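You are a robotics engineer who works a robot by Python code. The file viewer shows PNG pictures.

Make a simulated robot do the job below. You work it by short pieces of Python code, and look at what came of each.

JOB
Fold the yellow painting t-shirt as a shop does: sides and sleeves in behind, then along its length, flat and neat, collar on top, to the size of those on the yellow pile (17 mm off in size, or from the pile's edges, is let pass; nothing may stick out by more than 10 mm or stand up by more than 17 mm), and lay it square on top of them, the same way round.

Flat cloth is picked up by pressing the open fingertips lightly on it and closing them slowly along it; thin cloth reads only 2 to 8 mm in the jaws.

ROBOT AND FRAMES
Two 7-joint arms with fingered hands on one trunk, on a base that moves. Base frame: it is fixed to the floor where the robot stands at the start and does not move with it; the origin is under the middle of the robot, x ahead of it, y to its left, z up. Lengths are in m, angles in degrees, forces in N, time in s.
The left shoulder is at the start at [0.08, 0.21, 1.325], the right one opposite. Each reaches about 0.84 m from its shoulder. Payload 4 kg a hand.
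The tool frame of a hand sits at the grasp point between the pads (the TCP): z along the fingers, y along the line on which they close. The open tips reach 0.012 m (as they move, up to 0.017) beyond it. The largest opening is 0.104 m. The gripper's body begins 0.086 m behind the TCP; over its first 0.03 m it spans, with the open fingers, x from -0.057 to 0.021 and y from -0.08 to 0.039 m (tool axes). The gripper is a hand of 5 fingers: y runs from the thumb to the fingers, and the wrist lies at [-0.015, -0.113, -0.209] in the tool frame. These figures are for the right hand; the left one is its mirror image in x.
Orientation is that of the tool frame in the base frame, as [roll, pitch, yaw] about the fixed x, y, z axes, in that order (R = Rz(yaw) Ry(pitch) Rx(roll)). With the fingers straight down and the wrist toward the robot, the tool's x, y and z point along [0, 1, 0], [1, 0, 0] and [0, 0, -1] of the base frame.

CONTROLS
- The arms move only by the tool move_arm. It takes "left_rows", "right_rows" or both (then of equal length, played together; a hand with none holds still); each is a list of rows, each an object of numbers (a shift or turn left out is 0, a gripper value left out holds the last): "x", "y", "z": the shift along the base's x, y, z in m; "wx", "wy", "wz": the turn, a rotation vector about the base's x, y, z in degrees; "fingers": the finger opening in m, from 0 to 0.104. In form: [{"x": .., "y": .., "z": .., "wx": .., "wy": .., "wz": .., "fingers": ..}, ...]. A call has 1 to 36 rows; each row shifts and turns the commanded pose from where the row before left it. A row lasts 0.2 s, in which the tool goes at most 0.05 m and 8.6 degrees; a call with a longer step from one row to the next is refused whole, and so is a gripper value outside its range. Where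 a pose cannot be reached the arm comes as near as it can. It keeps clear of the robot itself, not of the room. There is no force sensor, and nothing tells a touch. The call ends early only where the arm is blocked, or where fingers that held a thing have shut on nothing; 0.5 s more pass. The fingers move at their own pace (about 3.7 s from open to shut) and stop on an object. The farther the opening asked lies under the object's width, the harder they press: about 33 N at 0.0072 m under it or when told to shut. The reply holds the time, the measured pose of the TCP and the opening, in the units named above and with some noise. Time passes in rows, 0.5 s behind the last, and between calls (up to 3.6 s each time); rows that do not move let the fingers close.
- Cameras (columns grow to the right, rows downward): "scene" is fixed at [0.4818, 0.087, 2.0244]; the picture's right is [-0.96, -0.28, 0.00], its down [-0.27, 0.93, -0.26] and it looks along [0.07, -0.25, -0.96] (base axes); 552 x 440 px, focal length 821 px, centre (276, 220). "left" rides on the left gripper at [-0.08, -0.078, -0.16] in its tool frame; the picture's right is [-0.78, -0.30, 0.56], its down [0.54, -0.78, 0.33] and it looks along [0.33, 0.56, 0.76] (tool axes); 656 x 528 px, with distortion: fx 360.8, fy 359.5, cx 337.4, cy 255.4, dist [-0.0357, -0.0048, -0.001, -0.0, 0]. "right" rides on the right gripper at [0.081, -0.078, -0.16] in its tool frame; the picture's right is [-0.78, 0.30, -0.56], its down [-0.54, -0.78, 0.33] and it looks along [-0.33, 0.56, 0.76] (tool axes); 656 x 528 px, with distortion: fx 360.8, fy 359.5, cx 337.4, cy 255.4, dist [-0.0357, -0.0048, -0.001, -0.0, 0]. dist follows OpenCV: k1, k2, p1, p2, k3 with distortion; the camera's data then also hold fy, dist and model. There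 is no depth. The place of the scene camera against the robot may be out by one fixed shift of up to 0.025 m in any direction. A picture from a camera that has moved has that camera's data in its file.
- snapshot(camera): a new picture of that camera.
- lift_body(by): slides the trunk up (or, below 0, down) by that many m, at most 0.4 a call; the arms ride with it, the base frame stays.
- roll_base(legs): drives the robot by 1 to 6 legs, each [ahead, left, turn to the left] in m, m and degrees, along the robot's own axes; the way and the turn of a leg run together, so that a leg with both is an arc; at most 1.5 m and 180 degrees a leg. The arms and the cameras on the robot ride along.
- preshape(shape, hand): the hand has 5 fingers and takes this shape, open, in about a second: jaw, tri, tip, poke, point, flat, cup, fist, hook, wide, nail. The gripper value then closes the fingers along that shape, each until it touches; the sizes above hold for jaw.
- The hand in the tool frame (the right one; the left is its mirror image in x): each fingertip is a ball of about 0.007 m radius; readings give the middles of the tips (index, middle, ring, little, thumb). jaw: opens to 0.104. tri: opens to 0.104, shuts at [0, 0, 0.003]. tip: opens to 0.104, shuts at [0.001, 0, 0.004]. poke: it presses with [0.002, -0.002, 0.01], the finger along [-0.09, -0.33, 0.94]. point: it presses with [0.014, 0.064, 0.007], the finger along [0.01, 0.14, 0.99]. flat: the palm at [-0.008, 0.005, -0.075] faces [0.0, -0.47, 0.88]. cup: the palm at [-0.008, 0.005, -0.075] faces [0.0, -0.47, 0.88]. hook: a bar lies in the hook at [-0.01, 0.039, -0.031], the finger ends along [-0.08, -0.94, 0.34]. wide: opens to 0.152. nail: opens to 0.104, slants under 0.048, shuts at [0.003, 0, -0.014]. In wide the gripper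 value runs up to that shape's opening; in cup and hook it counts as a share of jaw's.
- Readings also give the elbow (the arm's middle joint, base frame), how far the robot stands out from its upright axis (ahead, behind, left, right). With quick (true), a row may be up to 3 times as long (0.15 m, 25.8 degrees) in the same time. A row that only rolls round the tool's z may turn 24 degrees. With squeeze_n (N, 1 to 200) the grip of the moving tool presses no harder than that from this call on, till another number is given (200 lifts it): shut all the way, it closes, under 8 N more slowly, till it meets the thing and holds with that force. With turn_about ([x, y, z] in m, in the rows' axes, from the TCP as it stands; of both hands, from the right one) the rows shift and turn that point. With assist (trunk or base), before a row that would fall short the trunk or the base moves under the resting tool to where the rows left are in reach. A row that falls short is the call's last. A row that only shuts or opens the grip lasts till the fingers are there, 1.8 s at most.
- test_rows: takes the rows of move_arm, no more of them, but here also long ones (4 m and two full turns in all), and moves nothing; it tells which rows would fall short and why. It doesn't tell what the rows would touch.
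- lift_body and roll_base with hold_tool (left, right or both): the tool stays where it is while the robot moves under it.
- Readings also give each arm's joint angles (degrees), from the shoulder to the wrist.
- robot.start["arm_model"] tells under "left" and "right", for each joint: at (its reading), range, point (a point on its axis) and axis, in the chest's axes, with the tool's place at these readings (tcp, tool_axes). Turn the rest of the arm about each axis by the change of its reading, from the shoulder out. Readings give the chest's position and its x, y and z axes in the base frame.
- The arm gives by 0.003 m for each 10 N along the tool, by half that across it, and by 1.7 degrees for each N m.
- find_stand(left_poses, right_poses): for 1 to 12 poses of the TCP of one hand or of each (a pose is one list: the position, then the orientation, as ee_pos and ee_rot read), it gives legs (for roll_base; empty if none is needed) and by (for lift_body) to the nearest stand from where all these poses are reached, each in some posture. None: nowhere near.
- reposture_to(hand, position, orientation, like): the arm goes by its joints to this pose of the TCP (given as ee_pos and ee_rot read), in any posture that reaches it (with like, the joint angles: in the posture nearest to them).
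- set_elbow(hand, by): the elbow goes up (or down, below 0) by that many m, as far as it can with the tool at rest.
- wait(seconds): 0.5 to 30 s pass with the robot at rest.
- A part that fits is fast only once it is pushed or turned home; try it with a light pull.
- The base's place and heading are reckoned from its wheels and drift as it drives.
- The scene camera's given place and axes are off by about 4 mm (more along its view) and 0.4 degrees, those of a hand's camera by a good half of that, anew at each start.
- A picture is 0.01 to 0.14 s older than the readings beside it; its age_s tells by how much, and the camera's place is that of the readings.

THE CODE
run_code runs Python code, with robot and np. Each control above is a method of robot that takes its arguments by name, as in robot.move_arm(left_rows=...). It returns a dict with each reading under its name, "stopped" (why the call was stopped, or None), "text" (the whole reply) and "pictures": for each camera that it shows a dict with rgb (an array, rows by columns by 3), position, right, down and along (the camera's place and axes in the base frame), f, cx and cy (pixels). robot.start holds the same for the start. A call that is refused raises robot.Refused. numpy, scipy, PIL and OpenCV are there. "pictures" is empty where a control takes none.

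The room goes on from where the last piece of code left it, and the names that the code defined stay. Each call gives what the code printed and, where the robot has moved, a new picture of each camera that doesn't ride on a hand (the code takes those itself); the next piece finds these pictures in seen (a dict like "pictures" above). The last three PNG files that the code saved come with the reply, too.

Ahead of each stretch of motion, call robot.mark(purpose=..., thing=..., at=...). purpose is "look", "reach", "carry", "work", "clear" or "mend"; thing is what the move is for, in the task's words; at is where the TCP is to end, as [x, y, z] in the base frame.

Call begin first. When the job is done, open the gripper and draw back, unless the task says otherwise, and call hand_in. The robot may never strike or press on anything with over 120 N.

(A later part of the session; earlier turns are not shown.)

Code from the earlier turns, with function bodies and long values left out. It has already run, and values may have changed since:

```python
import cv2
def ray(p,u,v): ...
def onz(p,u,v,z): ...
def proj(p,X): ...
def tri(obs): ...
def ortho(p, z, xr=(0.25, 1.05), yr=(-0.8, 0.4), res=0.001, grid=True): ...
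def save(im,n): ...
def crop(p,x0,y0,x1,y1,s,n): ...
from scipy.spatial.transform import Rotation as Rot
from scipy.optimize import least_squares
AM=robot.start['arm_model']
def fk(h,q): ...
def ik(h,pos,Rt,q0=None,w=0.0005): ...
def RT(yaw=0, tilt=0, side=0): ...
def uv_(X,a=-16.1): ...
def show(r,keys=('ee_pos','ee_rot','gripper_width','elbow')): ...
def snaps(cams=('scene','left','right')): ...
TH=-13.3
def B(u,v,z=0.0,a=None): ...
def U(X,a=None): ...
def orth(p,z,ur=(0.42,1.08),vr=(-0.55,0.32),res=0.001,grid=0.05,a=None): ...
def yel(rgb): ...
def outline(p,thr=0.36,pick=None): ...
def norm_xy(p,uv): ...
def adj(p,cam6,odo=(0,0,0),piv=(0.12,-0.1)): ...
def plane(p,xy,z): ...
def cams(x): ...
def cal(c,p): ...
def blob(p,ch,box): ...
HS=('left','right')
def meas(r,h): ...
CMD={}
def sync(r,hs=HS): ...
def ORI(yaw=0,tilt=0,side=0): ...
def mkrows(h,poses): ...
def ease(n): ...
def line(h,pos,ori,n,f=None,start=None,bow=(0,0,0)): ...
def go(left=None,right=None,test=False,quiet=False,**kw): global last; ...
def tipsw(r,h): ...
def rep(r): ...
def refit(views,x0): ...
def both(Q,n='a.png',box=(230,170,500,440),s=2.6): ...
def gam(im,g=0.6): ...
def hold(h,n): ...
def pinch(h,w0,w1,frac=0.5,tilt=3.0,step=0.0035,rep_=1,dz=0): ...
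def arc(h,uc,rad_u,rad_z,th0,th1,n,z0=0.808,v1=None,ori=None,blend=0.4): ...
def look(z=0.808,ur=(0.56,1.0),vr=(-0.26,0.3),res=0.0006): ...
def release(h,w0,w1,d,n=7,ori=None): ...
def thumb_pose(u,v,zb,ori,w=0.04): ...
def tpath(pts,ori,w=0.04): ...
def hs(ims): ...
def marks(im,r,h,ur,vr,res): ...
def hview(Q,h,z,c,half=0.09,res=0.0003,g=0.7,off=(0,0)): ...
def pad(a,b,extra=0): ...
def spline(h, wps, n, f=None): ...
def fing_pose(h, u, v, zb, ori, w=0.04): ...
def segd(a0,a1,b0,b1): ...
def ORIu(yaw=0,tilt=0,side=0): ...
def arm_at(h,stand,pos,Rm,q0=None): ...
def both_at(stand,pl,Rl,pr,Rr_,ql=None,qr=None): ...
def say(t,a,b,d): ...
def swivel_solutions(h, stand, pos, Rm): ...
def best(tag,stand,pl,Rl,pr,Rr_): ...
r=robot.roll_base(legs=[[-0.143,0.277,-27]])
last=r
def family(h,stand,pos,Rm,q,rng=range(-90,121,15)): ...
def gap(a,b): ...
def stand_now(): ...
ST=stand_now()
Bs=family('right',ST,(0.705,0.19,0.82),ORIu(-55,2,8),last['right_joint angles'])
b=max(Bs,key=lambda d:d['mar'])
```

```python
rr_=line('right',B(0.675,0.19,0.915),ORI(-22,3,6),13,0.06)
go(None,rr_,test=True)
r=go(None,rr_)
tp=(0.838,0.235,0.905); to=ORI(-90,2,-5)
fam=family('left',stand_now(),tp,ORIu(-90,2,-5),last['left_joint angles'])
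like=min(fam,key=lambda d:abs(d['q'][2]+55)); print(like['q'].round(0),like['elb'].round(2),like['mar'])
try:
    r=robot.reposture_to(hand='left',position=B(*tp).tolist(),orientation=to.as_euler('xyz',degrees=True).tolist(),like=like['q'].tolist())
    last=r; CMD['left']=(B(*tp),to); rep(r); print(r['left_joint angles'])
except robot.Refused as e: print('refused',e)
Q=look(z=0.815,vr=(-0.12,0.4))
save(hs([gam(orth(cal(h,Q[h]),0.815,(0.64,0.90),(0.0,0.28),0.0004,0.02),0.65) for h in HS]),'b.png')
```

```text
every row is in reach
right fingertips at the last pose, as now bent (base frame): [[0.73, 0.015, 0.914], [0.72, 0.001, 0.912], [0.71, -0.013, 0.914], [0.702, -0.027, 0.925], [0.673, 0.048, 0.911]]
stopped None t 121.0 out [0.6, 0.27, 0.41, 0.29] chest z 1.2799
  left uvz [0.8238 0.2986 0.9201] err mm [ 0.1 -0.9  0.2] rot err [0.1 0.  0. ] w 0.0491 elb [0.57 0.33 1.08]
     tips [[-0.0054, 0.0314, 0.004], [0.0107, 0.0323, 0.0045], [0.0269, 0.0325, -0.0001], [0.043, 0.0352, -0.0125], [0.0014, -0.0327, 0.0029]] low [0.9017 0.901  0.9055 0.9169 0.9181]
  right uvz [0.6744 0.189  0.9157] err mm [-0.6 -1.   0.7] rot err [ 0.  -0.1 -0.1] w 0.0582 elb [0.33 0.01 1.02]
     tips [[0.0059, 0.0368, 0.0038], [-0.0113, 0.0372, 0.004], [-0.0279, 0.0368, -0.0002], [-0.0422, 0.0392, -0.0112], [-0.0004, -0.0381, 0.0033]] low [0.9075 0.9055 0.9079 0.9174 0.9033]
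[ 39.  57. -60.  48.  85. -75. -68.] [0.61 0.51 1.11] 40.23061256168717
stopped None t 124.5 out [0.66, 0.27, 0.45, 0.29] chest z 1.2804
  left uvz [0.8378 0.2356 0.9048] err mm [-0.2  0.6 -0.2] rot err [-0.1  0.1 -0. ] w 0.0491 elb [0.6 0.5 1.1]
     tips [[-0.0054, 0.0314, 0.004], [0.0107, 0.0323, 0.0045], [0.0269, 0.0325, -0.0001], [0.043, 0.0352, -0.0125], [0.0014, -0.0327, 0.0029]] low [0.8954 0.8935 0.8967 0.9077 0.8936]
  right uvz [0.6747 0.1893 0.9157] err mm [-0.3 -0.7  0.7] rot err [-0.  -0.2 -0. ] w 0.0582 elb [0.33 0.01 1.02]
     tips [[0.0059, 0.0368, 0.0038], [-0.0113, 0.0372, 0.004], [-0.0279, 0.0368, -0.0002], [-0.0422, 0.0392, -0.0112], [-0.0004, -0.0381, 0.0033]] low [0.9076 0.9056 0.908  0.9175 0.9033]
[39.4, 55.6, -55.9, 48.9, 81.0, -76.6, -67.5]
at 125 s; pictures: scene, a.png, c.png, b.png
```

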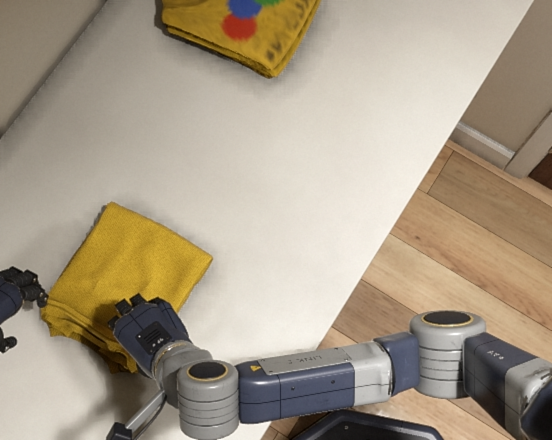

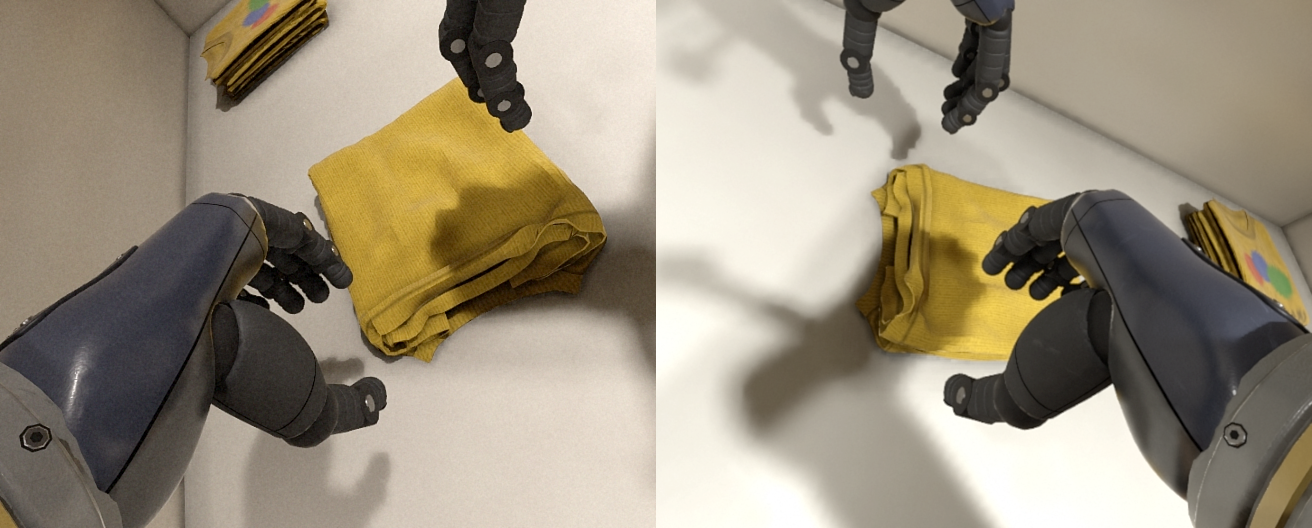

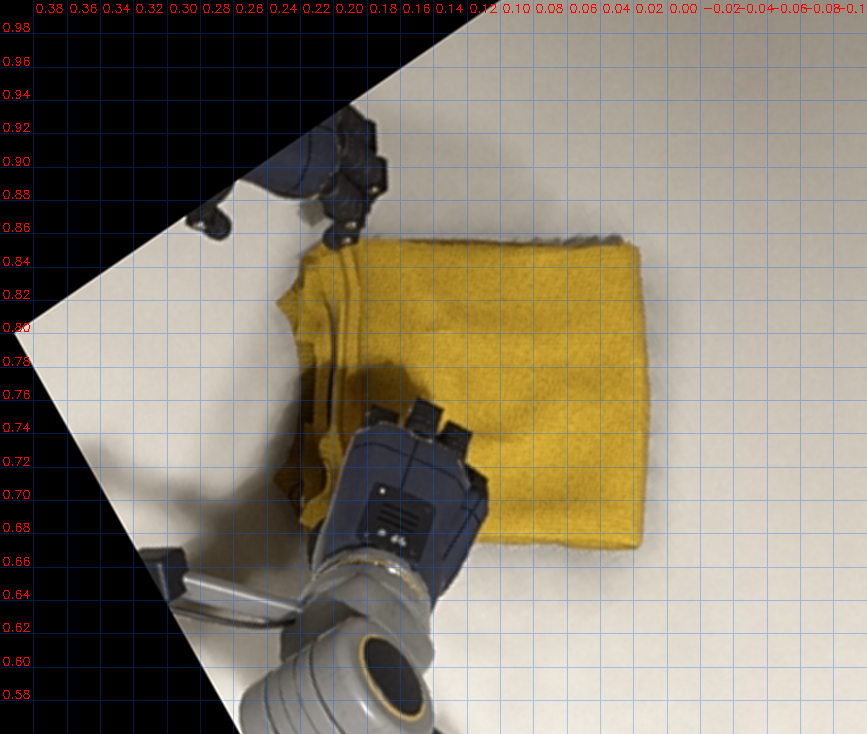

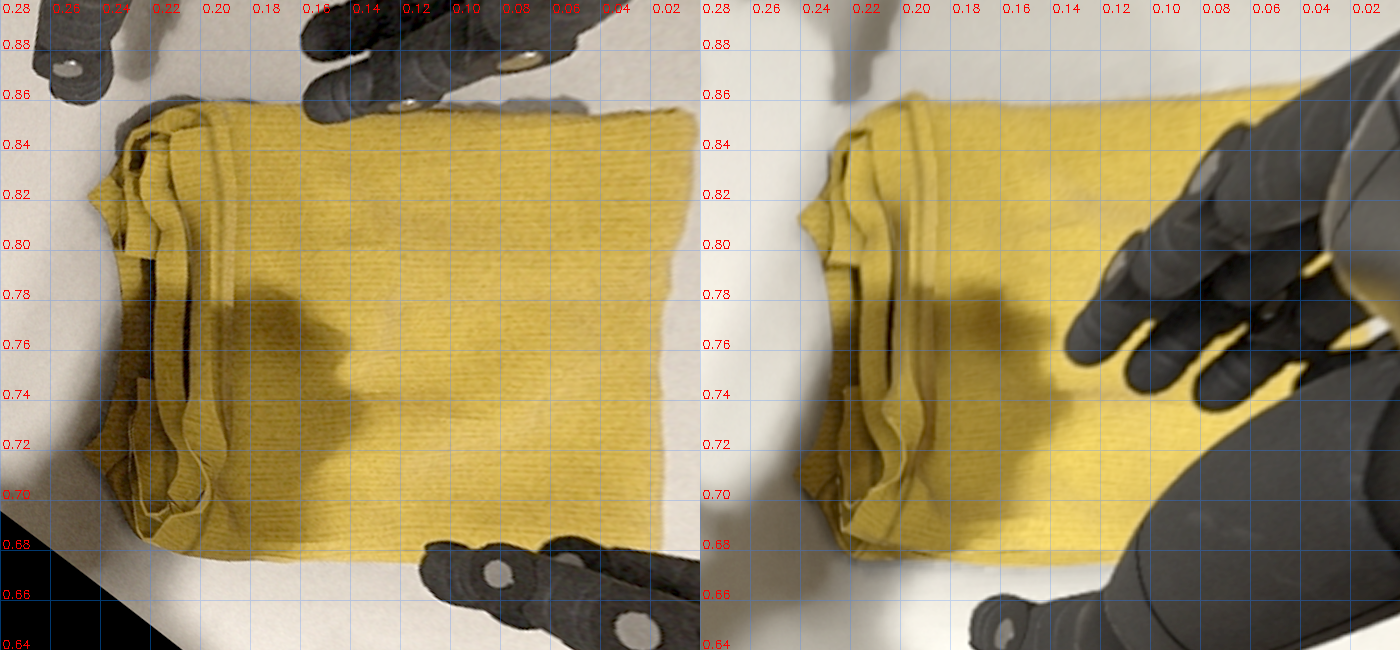

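```python
cl,cr,cs_=cal('left',Q['left']),cal('right',Q['right']),cal('scene',Q['scene'])
for nm,a,b in [('far collar tip',(431,361),(214,192)),('near collar tip',(578,293),(203,308))]:
    X,e=tri([(cl,*a),(cr,*b)]); print(nm,U(X).round(4),e)
save(gam(cv2.resize(Q['left']['rgb'][140:380,290:620],None,fx=3.8,fy=3.8,interpolation=cv2.INTER_CUBIC),0.6),'a.png')
save(hs([gam(orth(cal(h,Q[h]),0.806,(0.66,0.88),(0.14,0.27),0.00028,0.01),0.6) for h in ('left','right','scene')]),'b.png')
def hand_caps(h,pos,Rm):
    sg=1 if h=='left' else -1; pos=np.array(pos); T=lambda x:pos+Rm@np.array([x[0]*sg,x[1],x[2]])
    return [(T((0.015,-0.113,-0.209)),T((0.015,0,-0.06)),0.042),(T((-0.085,-0.085,-0.170)),T((-0.085,-0.085,-0.170)),0.022),(T((-0.08,-0.09,-0.175)),T((0,-0.085,-0.165)),0.008)]
for yl,sl,yr,sr in [(-90,-5,-55,8),(-90,-8,-70,10),(-95,-8,-70,10),(-100,-8,-70,10),(-100,-10,-75,10),(-100,-8,-65,8),(-105,-8,-75,8)]:
    Rl,Rr2=ORIu(yl,10,sl),ORIu(yr,10,sr)
    pl=np.array([0.838,0.226,0.82])+Rl@[0,0.052,0]; pr=np.array([0.694,0.224,0.82])+Rr2@[0,0.052,0]
    G=np.array([[segd(x[0],x[1],y[0],y[1])-x[2]-y[2] for y in hand_caps('right',pr,Rr2)] for x in hand_caps('left',pl,Rl)])
    print(yl,sl,yr,sr,pl.round(3),pr.round(3),G.min().round(3),np.unravel_index(G.argmin(),G.shape))
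```

```text
far collar tip [0.8228 0.2405 0.8012] [0.0008, 0.0008]
near collar tip [0.7142 0.2383 0.7917] [0.0025, 0.0025]
-90 -5 -55 8 [0.838 0.175 0.829] [0.723 0.182 0.829] 0.021 (np.int64(1), np.int64(1))
-90 -8 -70 10 [0.838 0.175 0.829] [0.712 0.176 0.829] 0.012 (np.int64(1), np.int64(1))
-95 -8 -70 10 [0.834 0.175 0.829] [0.712 0.176 0.829] 0.017 (np.int64(1), np.int64(1))
-100 -8 -70 10 [0.829 0.176 0.829] [0.712 0.176 0.829] 0.023 (np.int64(1), np.int64(1))
-100 -10 -75 10 [0.829 0.176 0.829] [0.707 0.175 0.829] 0.022 (np.int64(1), np.int64(1))
-100 -8 -65 8 [0.829 0.176 0.829] [0.716 0.178 0.829] 0.024 (np.int64(1), np.int64(1))
-105 -8 -75 8 [0.825 0.177 0.829] [0.707 0.175 0.829] 0.016 (np.int64(1), np.int64(1))
at 125 s; pictures: a.png, b.png
```

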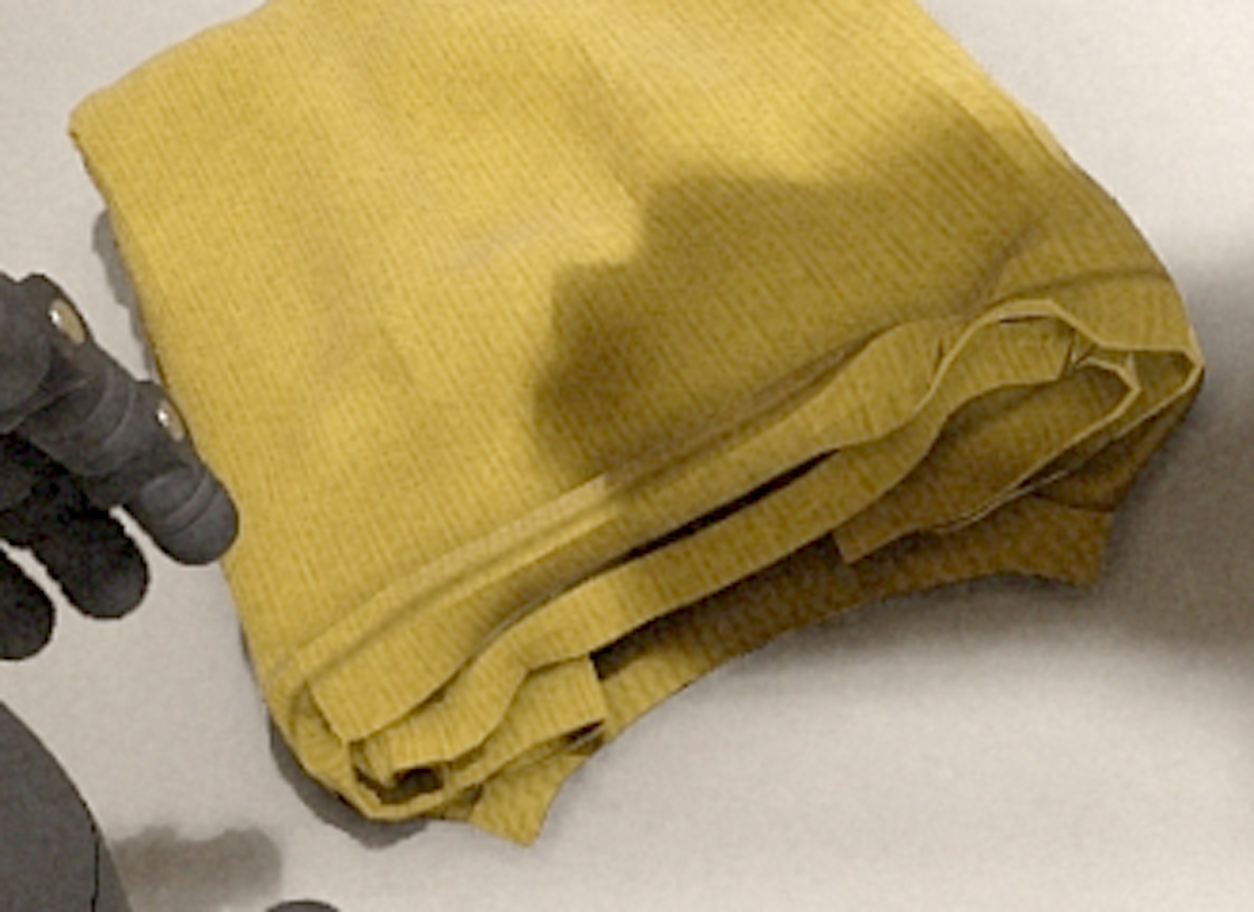

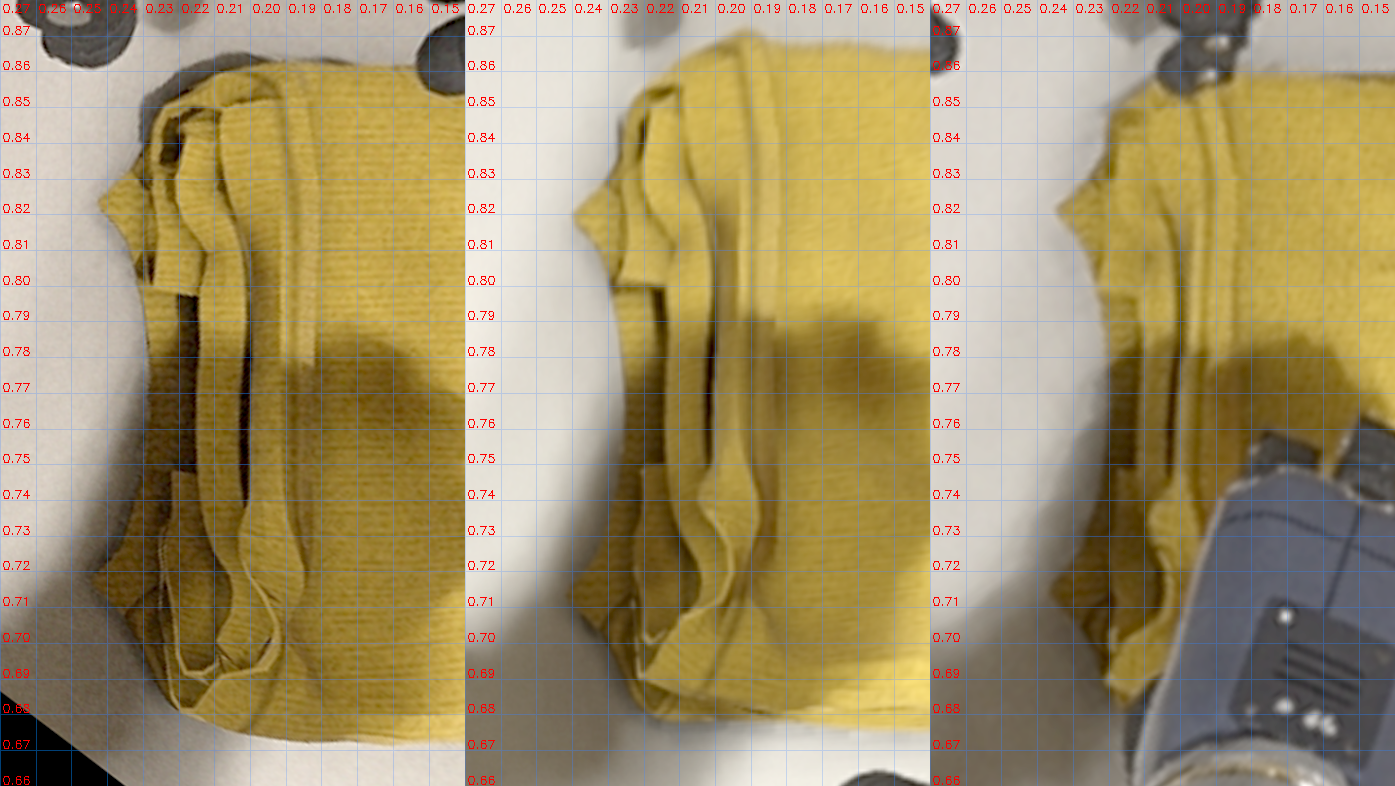

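```python
from scipy.optimize import brentq
def tip_model(h,w):
    sx=1 if h=='right' else -1; tz=np.interp(w,[0.012,0.025],[0.0015,0.003])
    return np.array([[0.006*sx,w/2+0.007,0.004],[-0.011*sx,w/2+0.007,0.004],[-0.027*sx,w/2+0.007,0.0],[0,-(w/2+0.0072),tz]])
def level_ori(h,w,yaw,side,dh):
    def f(t):
        T=ORI(yaw,t,side).apply(tip_model(h,w)); return T[:3,2].min()-T[3,2]-dh
    t=brentq(f,-30,40); return ORI(yaw,t,side),t
PK={'left':dict(yaw=-100,side=-8,th=(0.838,0.223)),'right':dict(yaw=-68,side=9,th=(0.698,0.224))}
W0=0.054; DH=0.0045
def pk_pose(h,zb):
    k=PK[h]; o,t=level_ori(h,W0,k['yaw'],k['side'],DH)
    return B(*k['th'],zb+0.007)-o.apply(tip_model(h,W0)[3]),o
for h in HS: print(h,U(pk_pose(h,0.805)[0]).round(4),level_ori(h,W0,PK[h]['yaw'],PK[h]['side'],DH)[1],level_ori(h,0.016,PK[h]['yaw'],PK[h]['side'],DH)[1])
l=line('left',*pk_pose('left',0.840),9,W0); rr_=line('right',*pk_pose('right',0.840),9,W0)
t=go(l,rr_,test=True)
if 'every row' in t['text']:
    r=go(l,rr_); print(r['left_joint angles'],r['right_joint angles'])
    Q=snaps()
    save(hs([hview(Q,h,0.81,U(CMD[h][0])) for h in HS]),'a.png')
    save(gam(np.hstack([Q['left']['rgb'],Q['right']['rgb']]),0.8),'b.png')
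```

```text
left [0.8326 0.1897 0.8185] 5.897783875009523 15.213792343097454
right [0.7102 0.1926 0.8186] 6.054504160469798 15.552799783922383
every row is in reach
left fingertips at the last pose, as now bent (base frame): [[0.835, -0.034, 0.854], [0.85, -0.041, 0.851], [0.865, -0.048, 0.853], [0.881, -0.056, 0.863], [0.867, 0.023, 0.847]]
right fingertips at the last pose, as now bent (base frame): [[0.747, -0.013, 0.855], [0.73, -0.016, 0.852], [0.713, -0.018, 0.854], [0.697, -0.022, 0.863], [0.73, 0.06, 0.847]]
stopped None t 126.9 out [0.68, 0.27, 0.4, 0.3] chest z 1.2803
  left uvz [0.8324 0.1903 0.8539] err mm [-0.1  0.6  0.4] rot err [0.  0.1 0. ] w 0.0528 elb [0.63 0.43 1.12]
     tips [[-0.0056, 0.0346, 0.004], [0.011, 0.0337, 0.0047], [0.0267, 0.0343, -0.0006], [0.0429, 0.0367, -0.0113], [-0.0006, -0.0356, 0.003]] low [0.8473 0.8442 0.8473 0.8558 0.8403]
  right uvz [0.7103 0.1915 0.8541] err mm [ 0.1 -1.   0.5] rot err [-0.1  0.   0.1] w 0.0533 elb [0.39 0.1  1.07]
     tips [[0.0063, 0.034, 0.0041], [-0.0111, 0.0337, 0.0042], [-0.028, 0.0344, -0.0007], [-0.0429, 0.0361, -0.0125], [0.0001, -0.035, 0.0023]] low [0.8477 0.8449 0.8471 0.8566 0.8411]
[22.3, 60.2, -50.3, 19.5, 88.9, -77.5, -89.5] [-41.3, 47.4, -40.0, 42.2, -15.0, -90.3, 113.6]
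at 127 s; pictures: scene, a.png, b.png
```

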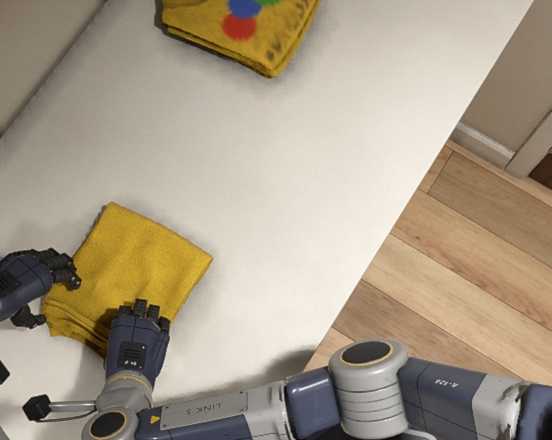

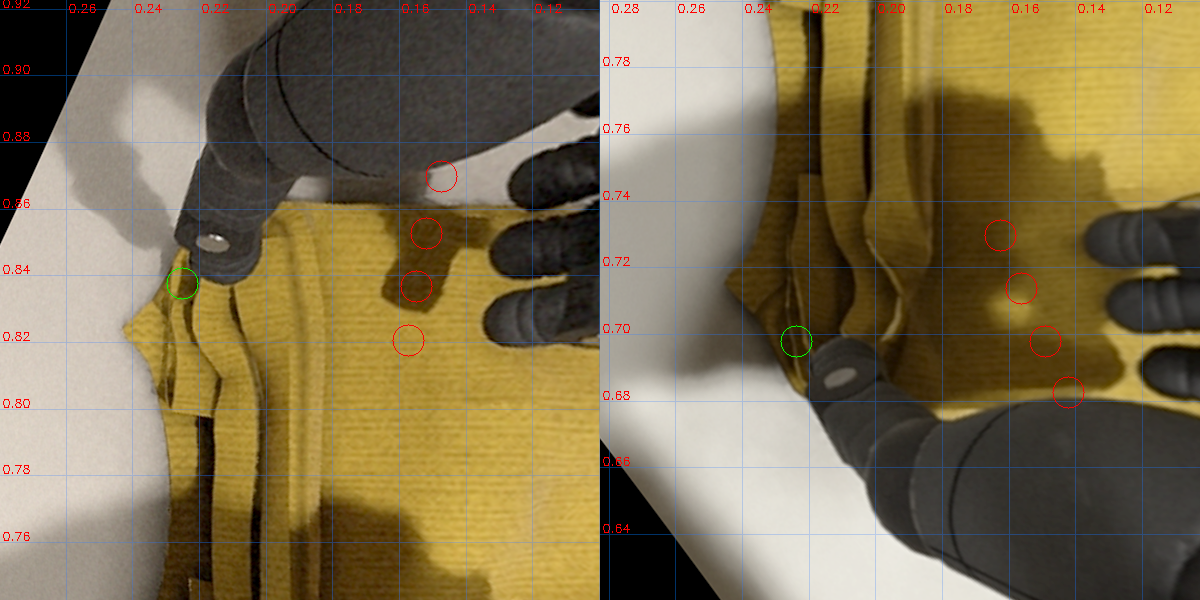

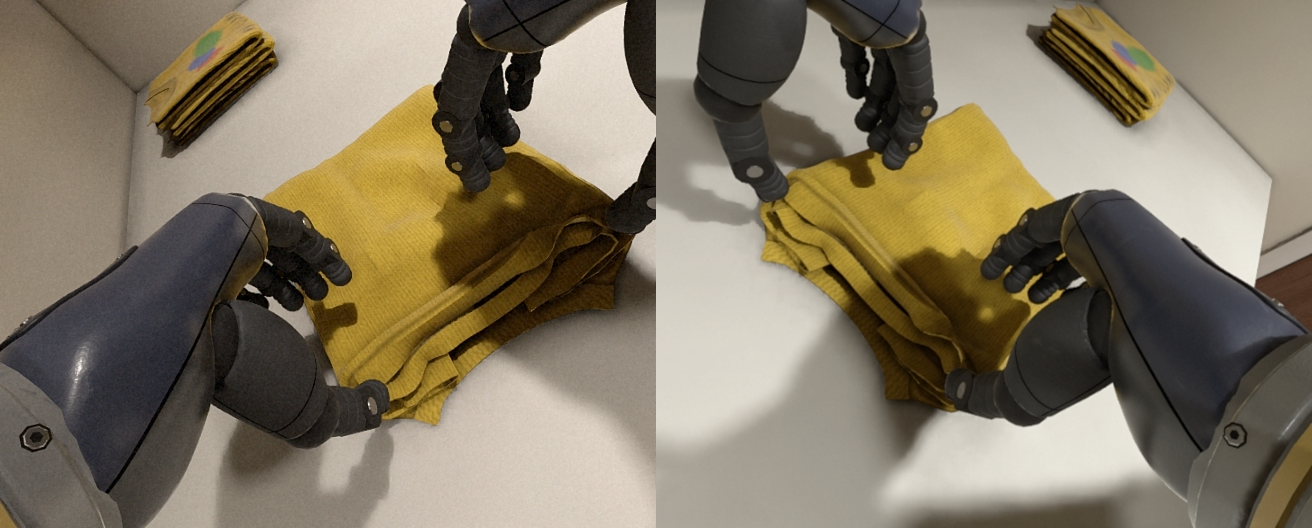

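```python
r=robot.lift_body(by=-0.022); last=r; sync(r)
PK['left']['th']=(0.838,0.221); PK['right']['th']=(0.698,0.223)
l=line('left',*pk_pose('left',0.8020),4); rr_=line('right',*pk_pose('right',0.8020),4)
t=go(l,rr_,test=True)
r=go(l,rr_); print(r['left_joint angles'],r['right_joint angles'])
Q=snaps(); both(Q,box=(230,170,560,480),s=2.1)
```

```text
every row is in reach
left fingertips at the last pose, as now bent (base frame): [[0.833, -0.039, 0.815], [0.848, -0.046, 0.813], [0.864, -0.052, 0.815], [0.879, -0.061, 0.825], [0.866, 0.022, 0.808]]
right fingertips at the last pose, as now bent (base frame): [[0.746, -0.01, 0.816], [0.73, -0.013, 0.813], [0.713, -0.015, 0.814], [0.696, -0.019, 0.824], [0.73, 0.057, 0.808]]
stopped None t 129.0 out [0.68, 0.27, 0.4, 0.3] chest z 1.2581
  left uvz [0.8328 0.1868 0.8178] err mm [ 0.2 -0.9  2.3] rot err [-0.1 -0.   0. ] w 0.0533 elb [0.63 0.41 1.1 ]
     tips [[-0.0063, 0.0331, 0.0036], [0.011, 0.0333, 0.0046], [0.0267, 0.0343, -0.0006], [0.0429, 0.0367, -0.0113], [-0.0002, -0.0351, 0.0028]] low [0.8115 0.8082 0.8113 0.8198 0.8044]
  right uvz [0.7101 0.1917 0.8174] err mm [-0.   0.1  1.8] rot err [-0.3  0.   0. ] w 0.0538 elb [0.39 0.1  1.04]
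     tips [[0.0063, 0.034, 0.0041], [-0.0111, 0.0337, 0.0042], [-0.028, 0.0344, -0.0007], [-0.0429, 0.0361, -0.0125], [0.0001, -0.035, 0.0023]] low [0.8111 0.8083 0.8105 0.82   0.8043]
[19.0, 61.3, -50.2, 12.4, 91.1, -76.2, -93.8] [-42.3, 47.5, -40.2, 38.7, -14.8, -87.8, 115.2]
at 129 s; pictures: scene, a.png
```

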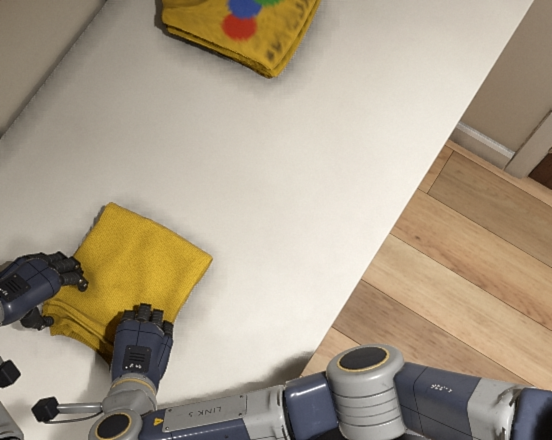

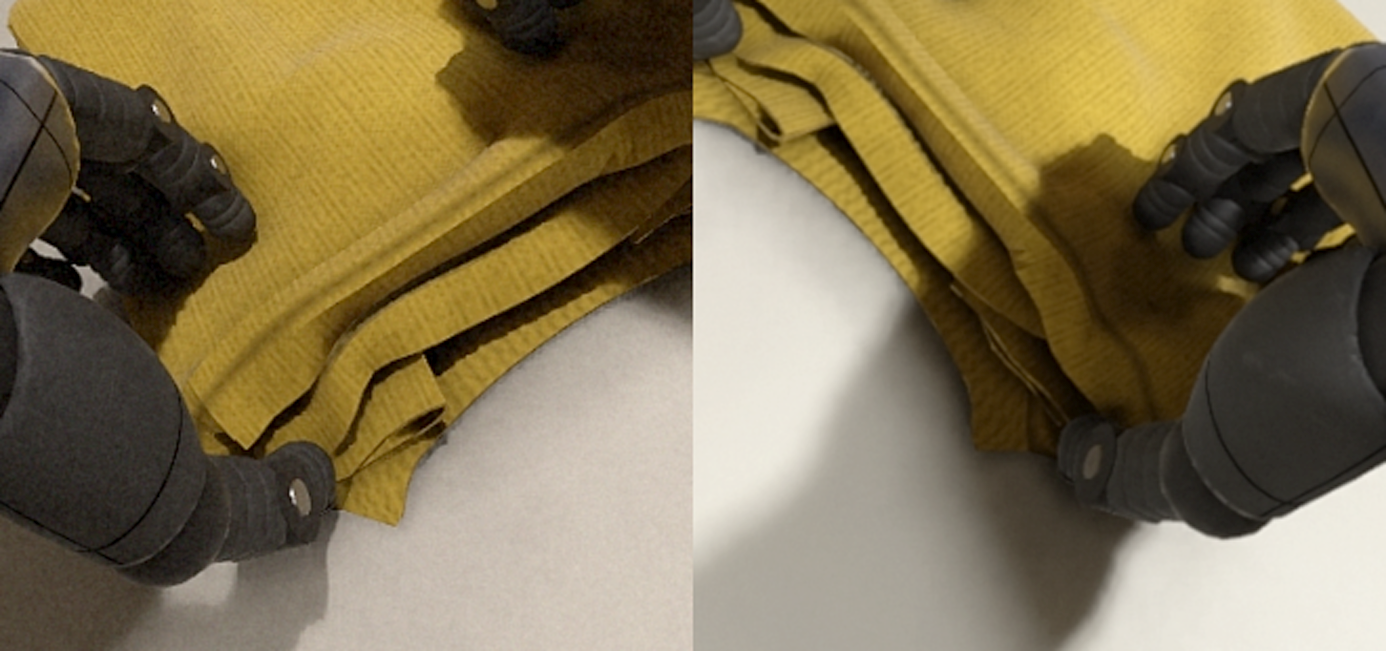

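```python
def close_path(h,w0,w1,dh,zb,tail=(0.012,0.008,0.004,0.004,0.004)):
    k=PK[h]; p,o=CMD[h]; mid=p+o.apply(tip_model(h,w0)[1]); n=int((w0-w1)/0.0034); ws=np.linspace(w0,w1,n+1); out=[]
    for i in range(n):
        for fr in (0.5,1.0):
            w=ws[i]+(ws[i+1]-ws[i])*fr; oo,t=level_ori(h,w,k['yaw'],k['side'],dh); T=oo.apply(tip_model(h,w))
            pos=mid-T[1]; pos[2]=zb+0.007-T[3,2]; out.append((pos,oo,float(ws[i+1])))
    return out+[(out[-1][0],out[-1][1],x) for x in tail]
l=close_path('left',W0,0.016,0.004,0.8015); rr_=close_path('right',W0,0.016,0.004,0.8015)
t=go(l,rr_,test=True)
if 'every row' in t['text']:
    robot.mark(purpose='reach',thing='collar end of the folded t-shirt',at=l[-1][0].tolist())
    r=go(l,rr_,squeeze_n=12); print(r['left_joint angles'],r['right_joint angles'])
    Q=snaps(); both(Q,box=(230,170,560,480),s=2.1)
```

```text
every row is in reach
left fingertips at the last pose, as now bent (base frame): [[0.827, -0.055, 0.819], [0.842, -0.062, 0.817], [0.857, -0.069, 0.819], [0.873, -0.076, 0.829], [0.858, 0.004, 0.802]]
right fingertips at the last pose, as now bent (base frame): [[0.748, -0.027, 0.82], [0.732, -0.031, 0.817], [0.715, -0.033, 0.818], [0.698, -0.035, 0.828], [0.732, 0.038, 0.802]]
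stopped None t 135.3 out [0.68, 0.27, 0.4, 0.3] chest z 1.2579
  left uvz [0.829  0.1697 0.8175] err mm [-0.3  0.1  3.4] rot err [ 0.7 -0.6  0.3] w 0.0125 elb [0.63 0.4  1.11]
     tips [[-0.0046, 0.0117, 0.0038], [0.0114, 0.0132, 0.0033], [0.0273, 0.0089, 0.001], [0.0432, 0.0098, -0.0114], [-0.0019, -0.0102, 0.0018]] low [0.8101 0.8089 0.808  0.8181 0.8067]
  right uvz [0.7172 0.1755 0.8167] err mm [0.1 1.  2.5] rot err [-0.3 -0.3 -0. ] w 0.012 elb [0.39 0.11 1.05]
     tips [[0.0053, 0.0142, 0.0043], [-0.0111, 0.0132, 0.0035], [-0.027, 0.0106, 0.0013], [-0.0433, 0.0113, -0.0127], [0.0009, -0.0071, 0.0001]] low [0.8101 0.808  0.807  0.8179 0.8079]
[16.3, 62.0, -44.6, 4.5, 95.6, -77.3, -102.2] [-44.6, 48.6, -43.1, 32.6, -19.7, -87.7, 119.0]
at 135 s; pictures: scene, a.png
```

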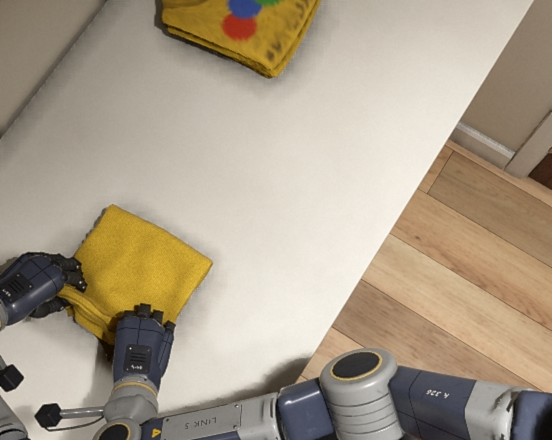

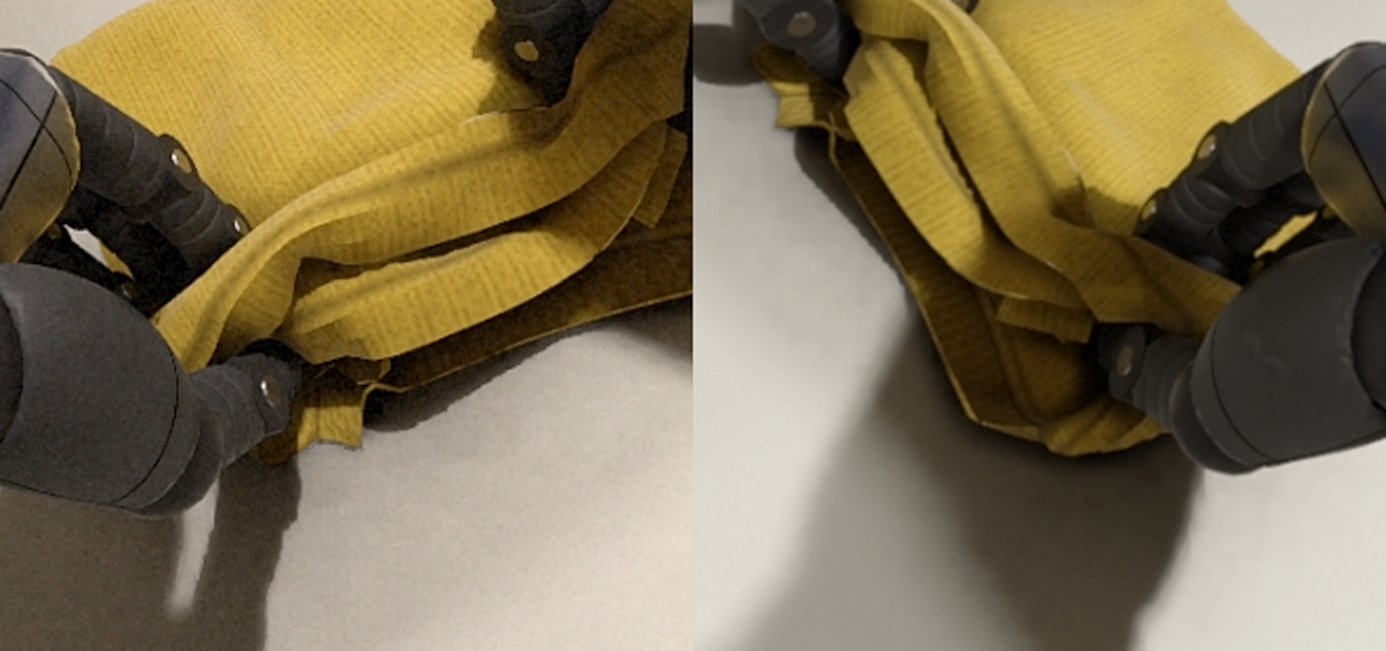

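```python
save(hs([gam(orth(cal(h,Q[h]),0.806,(0.66,0.88),(0.12,0.25),0.00028,0.01),0.5) for h in ('left','right','scene')]),'b.png')
```

```text
at 135 s; pictures: b.png
```

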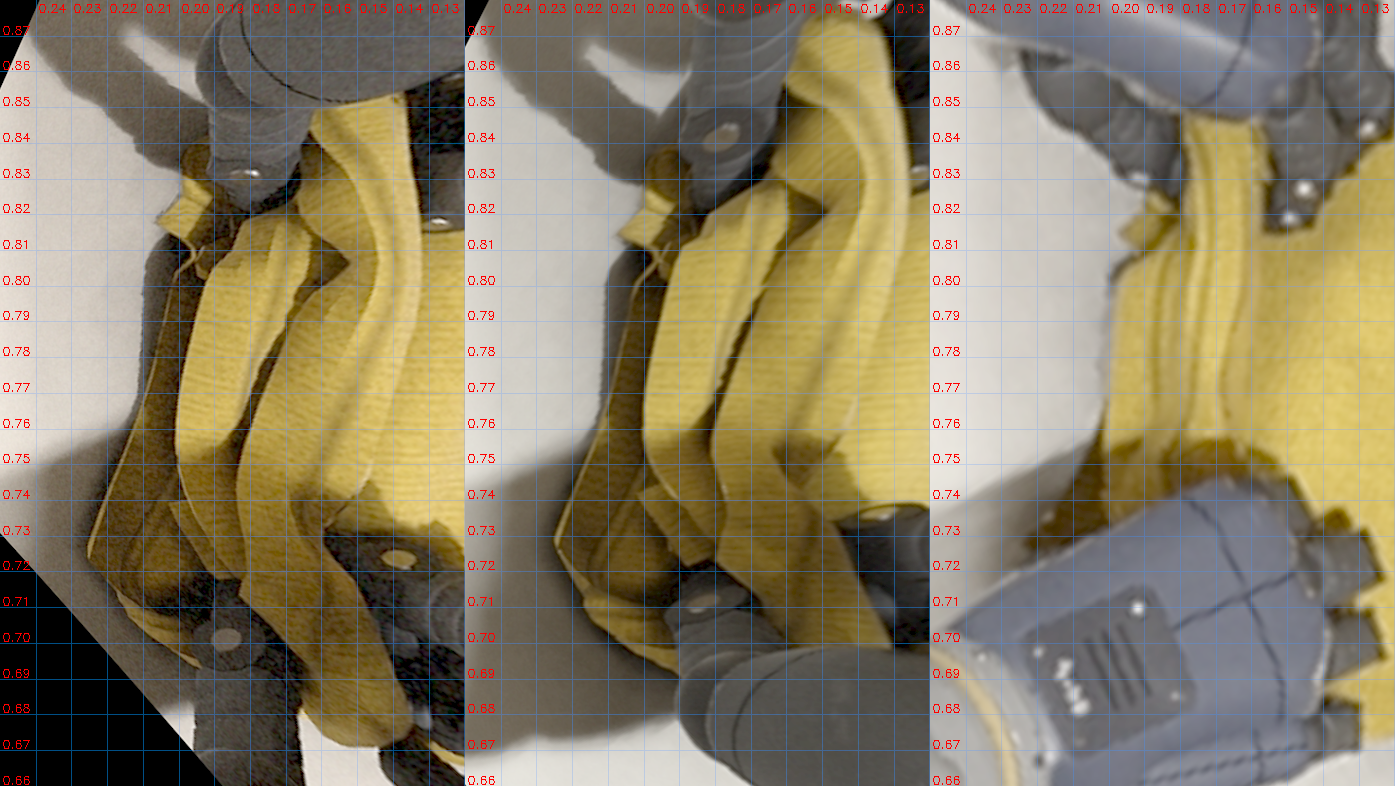

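```python
robot.mark(purpose='carry',thing='folded yellow t-shirt',at=B(0.895,-0.285,0.89).tolist())
l=line('left',CMD['left'][0]+B(0,-0.004,0.046),ORI(-100,10,-8),7); rr_=line('right',CMD['right'][0]+B(0,-0.004,0.046),ORI(-68,10,9),7)
go(l,rr_,test=True)
r=go(l,rr_)
Q=snaps(); both(Q,box=(230,170,600,500),s=2.0)
save(gam(np.hstack([Q['left']['rgb'],Q['right']['rgb']]),0.7),'b.png')
```

```text
every row is in reach
left fingertips at the last pose, as now bent (base frame): [[0.834, -0.039, 0.86], [0.848, -0.046, 0.859], [0.864, -0.049, 0.858], [0.881, -0.054, 0.868], [0.845, -0.02, 0.858]]
right fingertips at the last pose, as now bent (base frame): [[0.744, -0.012, 0.859], [0.728, -0.014, 0.858], [0.712, -0.015, 0.857], [0.694, -0.015, 0.867], [0.736, 0.009, 0.858]]
stopped None t 137.8 out [0.68, 0.27, 0.4, 0.3] chest z 1.2579
  left uvz [0.8276 0.1649 0.8612] err mm [-1.8 -0.6  1.1] rot err [ 0.6 -0.6  0.3] w 0.0083 elb [0.62 0.43 1.09]
     tips [[-0.0057, 0.0116, 0.0038], [0.0113, 0.0114, 0.0034], [0.0283, 0.0057, 0.0011], [0.0433, 0.0076, -0.0116], [-0.0019, -0.0102, 0.0018]] low [0.8531 0.8512 0.8503 0.861  0.8511]
  right uvz [0.7163 0.1707 0.86  ] err mm [-0.8  0.2 -0.2] rot err [-0.2 -0.1 -0.3] w 0.0109 elb [0.39 0.09 1.04]
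     tips [[0.0065, 0.0131, 0.0041], [-0.0107, 0.013, 0.0037], [-0.0279, 0.009, 0.0012], [-0.0433, 0.0113, -0.0127], [0.0009, -0.008, 0.0014]] low [0.8523 0.85   0.8491 0.8606 0.8504]
at 138 s; pictures: scene, a.png, b.png
```

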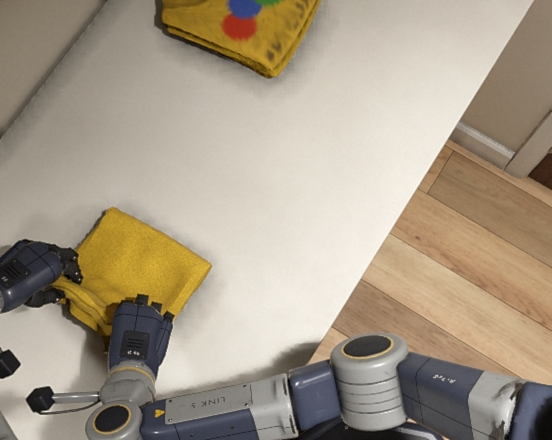

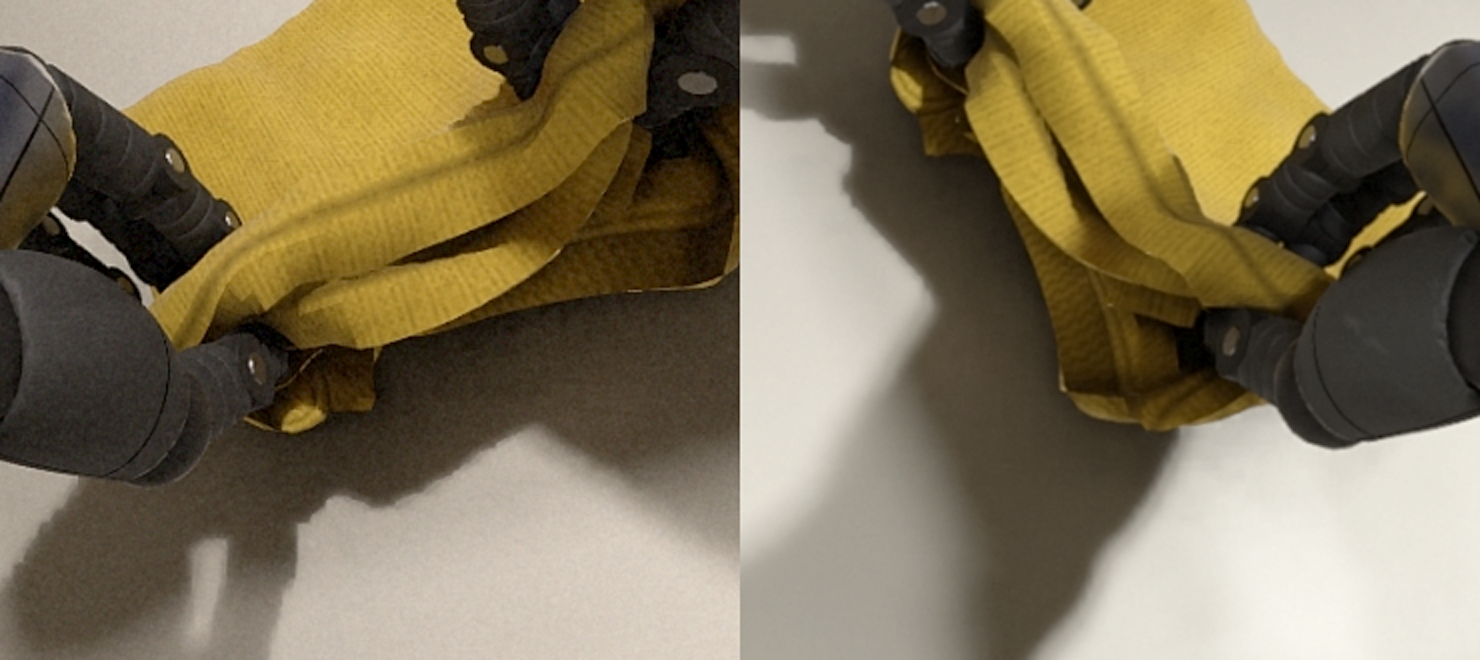

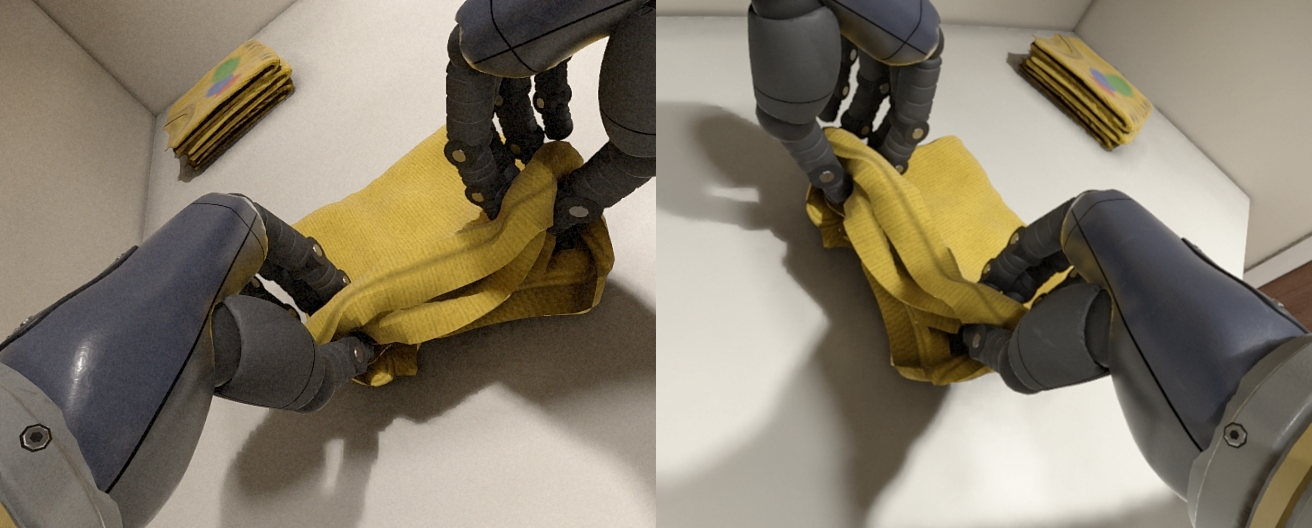

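```python
cl,cr=cal('left',Q['left']),cal('right',Q['right'])
for nm,a,b in [('far collar tip',(230+372/2,170+409/2),(75+(927-740)/2,170+154/2)),('near collar tip',(591,313),(75+(1062-740)/2,170+388/2)),('near shoulder',(613,274),(75+(1147-740)/2,170+428/2))]:
    X,e=tri([(cl,*a),(cr,*b)]); print(nm,U(X).round(4),e)
print(last['left_joint angles'],last['right_joint angles'])
```

```text
far collar tip [0.8126 0.1905 0.8227] [0.0001, 0.0001]
near collar tip [0.7331 0.2212 0.8464] [0.0008, 0.0008]
near shoulder [0.7114 0.2108 0.8407] [0.0013, 0.0013]
[23.2, 59.4, -48.7, 26.4, 89.1, -78.1, -84.7] [-38.7, 47.5, -41.3, 46.5, -18.2, -94.3, 110.9]
at 138 s; pictures: none, as the robot has not moved
```

```python
r=robot.lift_body(by=0.042); last=r; sync(r); rep(r)
def pair(c,z,beta,sp,lo,ro):
    n=np.array([-np.sin(np.radians(beta)),np.cos(np.radians(beta))]); c=np.array(c)
    pl=c+n*sp/2; pr=c-n*sp/2
    return ((pl[0],pl[1],z),ORI(beta+lo[0],lo[1],lo[2])),((pr[0],pr[1],z),ORI(beta+ro[0],ro[1],ro[2]))
def hand_gap(a,b):
    Rz=Rot.from_euler('z',-TH,degrees=True)
    A=hand_caps('left',U(a[0]),(Rz*a[1]).as_matrix()); Bc=hand_caps('right',U(b[0]),(Rz*b[1]).as_matrix())
    return min(segd(x[0],x[1],y[0],y[1])-x[2]-y[2] for x in A for y in Bc)
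WP=[pair((0.768,0.115),0.965,-88,0.112,(-10,4,-10),(20,4,11)),
    pair((0.735,0.045),1.02,-72,0.113,(-9,2,-13),(16,2,13)),
    pair((0.66,-0.03),1.05,-44,0.113,(-8,2,-14),(12,2,14)),
    pair((0.567,-0.071),1.06,-15.2,0.113,(-8,2,-14),(12,2,14))]
l=spline('left',[w[0] for w in WP],26); rr_=spline('right',[w[1] for w in WP],26)
print([round(hand_gap(a,b),3) for a,b in zip(l,rr_)][::3],[round(np.linalg.norm(a[0]-b[0]),4) for a,b in zip(l,rr_)][::3])
t=go(l,rr_,test=True)
```

```text
stopped None t 139.3 out [0.68, 0.27, 0.4, 0.3] chest z 1.3
  left uvz [0.828  0.1654 0.9021] err mm [0. 0. 0.] rot err [0. 0. 0.] w 0.0083 elb [0.63 0.43 1.14]
     tips [[-0.0057, 0.0116, 0.0038], [0.0103, 0.0109, 0.0032], [0.0283, 0.0057, 0.0011], [0.0433, 0.0076, -0.0116], [-0.0019, -0.0102, 0.0018]] low [0.894  0.8924 0.8912 0.9019 0.892 ]
  right uvz [0.7168 0.1711 0.9017] err mm [0. 0. 0.] rot err [0. 0. 0.] w 0.0109 elb [0.39 0.09 1.09]
     tips [[0.0065, 0.0131, 0.0041], [-0.0107, 0.013, 0.0037], [-0.0279, 0.009, 0.0012], [-0.0433, 0.0113, -0.0127], [0.0009, -0.008, 0.0014]] low [0.894  0.8918 0.8909 0.9024 0.8921]
[np.float64(0.017), np.float64(0.017), np.float64(0.017), np.float64(0.019), np.float64(0.022), np.float64(0.02), np.float64(0.019), np.float64(0.018), np.float64(0.019)] [np.float64(0.1114), np.float64(0.1115), np.float64(0.1119), np.float64(0.1127), np.float64(0.113), np.float64(0.1128), np.float64(0.1128), np.float64(0.1119), np.float64(0.1125)]
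every row is in reach
left fingertips at the last pose, as now bent (base frame): [[0.567, -0.162, 1.059], [0.576, -0.149, 1.056], [0.583, -0.132, 1.053], [0.594, -0.118, 1.062], [0.553, -0.146, 1.059]]
right fingertips at the last pose, as now bent (base frame): [[0.522, -0.247, 1.058], [0.517, -0.263, 1.054], [0.509, -0.278, 1.053], [0.505, -0.296, 1.062], [0.5, -0.246, 1.058]]
at 139 s; pictures: scene
```

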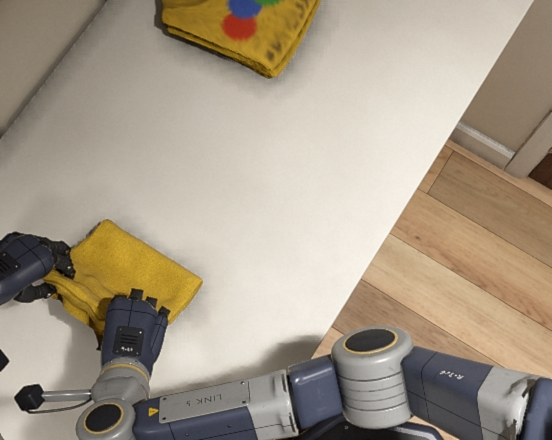

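```python
r=go(l[:12],rr_[:12])
Q=snaps(); save(gam(np.hstack([Q['left']['rgb'],Q['right']['rgb']]),0.65),'b.png')
print(last['left_joint angles'],last['right_joint angles'])
```

```text
stopped None t 145.9 out [0.7, 0.27, 0.39, 0.28] chest z 1.2994
  left uvz [0.7988 0.0735 1.0116] err mm [-1.1 -0.1  0.9] rot err [ 0.3  0.  -0.2] w 0.0083 elb [0.64 0.42 1.16]
     tips [[-0.0057, 0.0116, 0.0038], [0.0103, 0.0109, 0.0032], [0.0283, 0.0057, 0.0011], [0.0433, 0.0076, -0.0116], [-0.0019, -0.0102, 0.0018]] low [1.0026 0.9997 0.9976 1.0068 1.0029]
  right uvz [0.6895 0.0461 1.0115] err mm [-0.5 -0.8  0.7] rot err [ 0.  -0.  -0.1] w 0.0109 elb [ 0.35 -0.01  1.06]
     tips [[0.0066, 0.0132, 0.0035], [-0.0107, 0.013, 0.0037], [-0.0279, 0.009, 0.0012], [-0.0433, 0.0113, -0.0127], [0.0014, -0.0077, 0.0019]] low [1.0031 0.9991 0.9976 1.0079 1.0026]
[20.3, 65.5, -55.1, 48.0, 82.9, -73.4, -39.7] [-9.1, 38.5, -39.0, 88.3, -12.7, -98.7, 77.4]
at 146 s; pictures: scene, b.png
```

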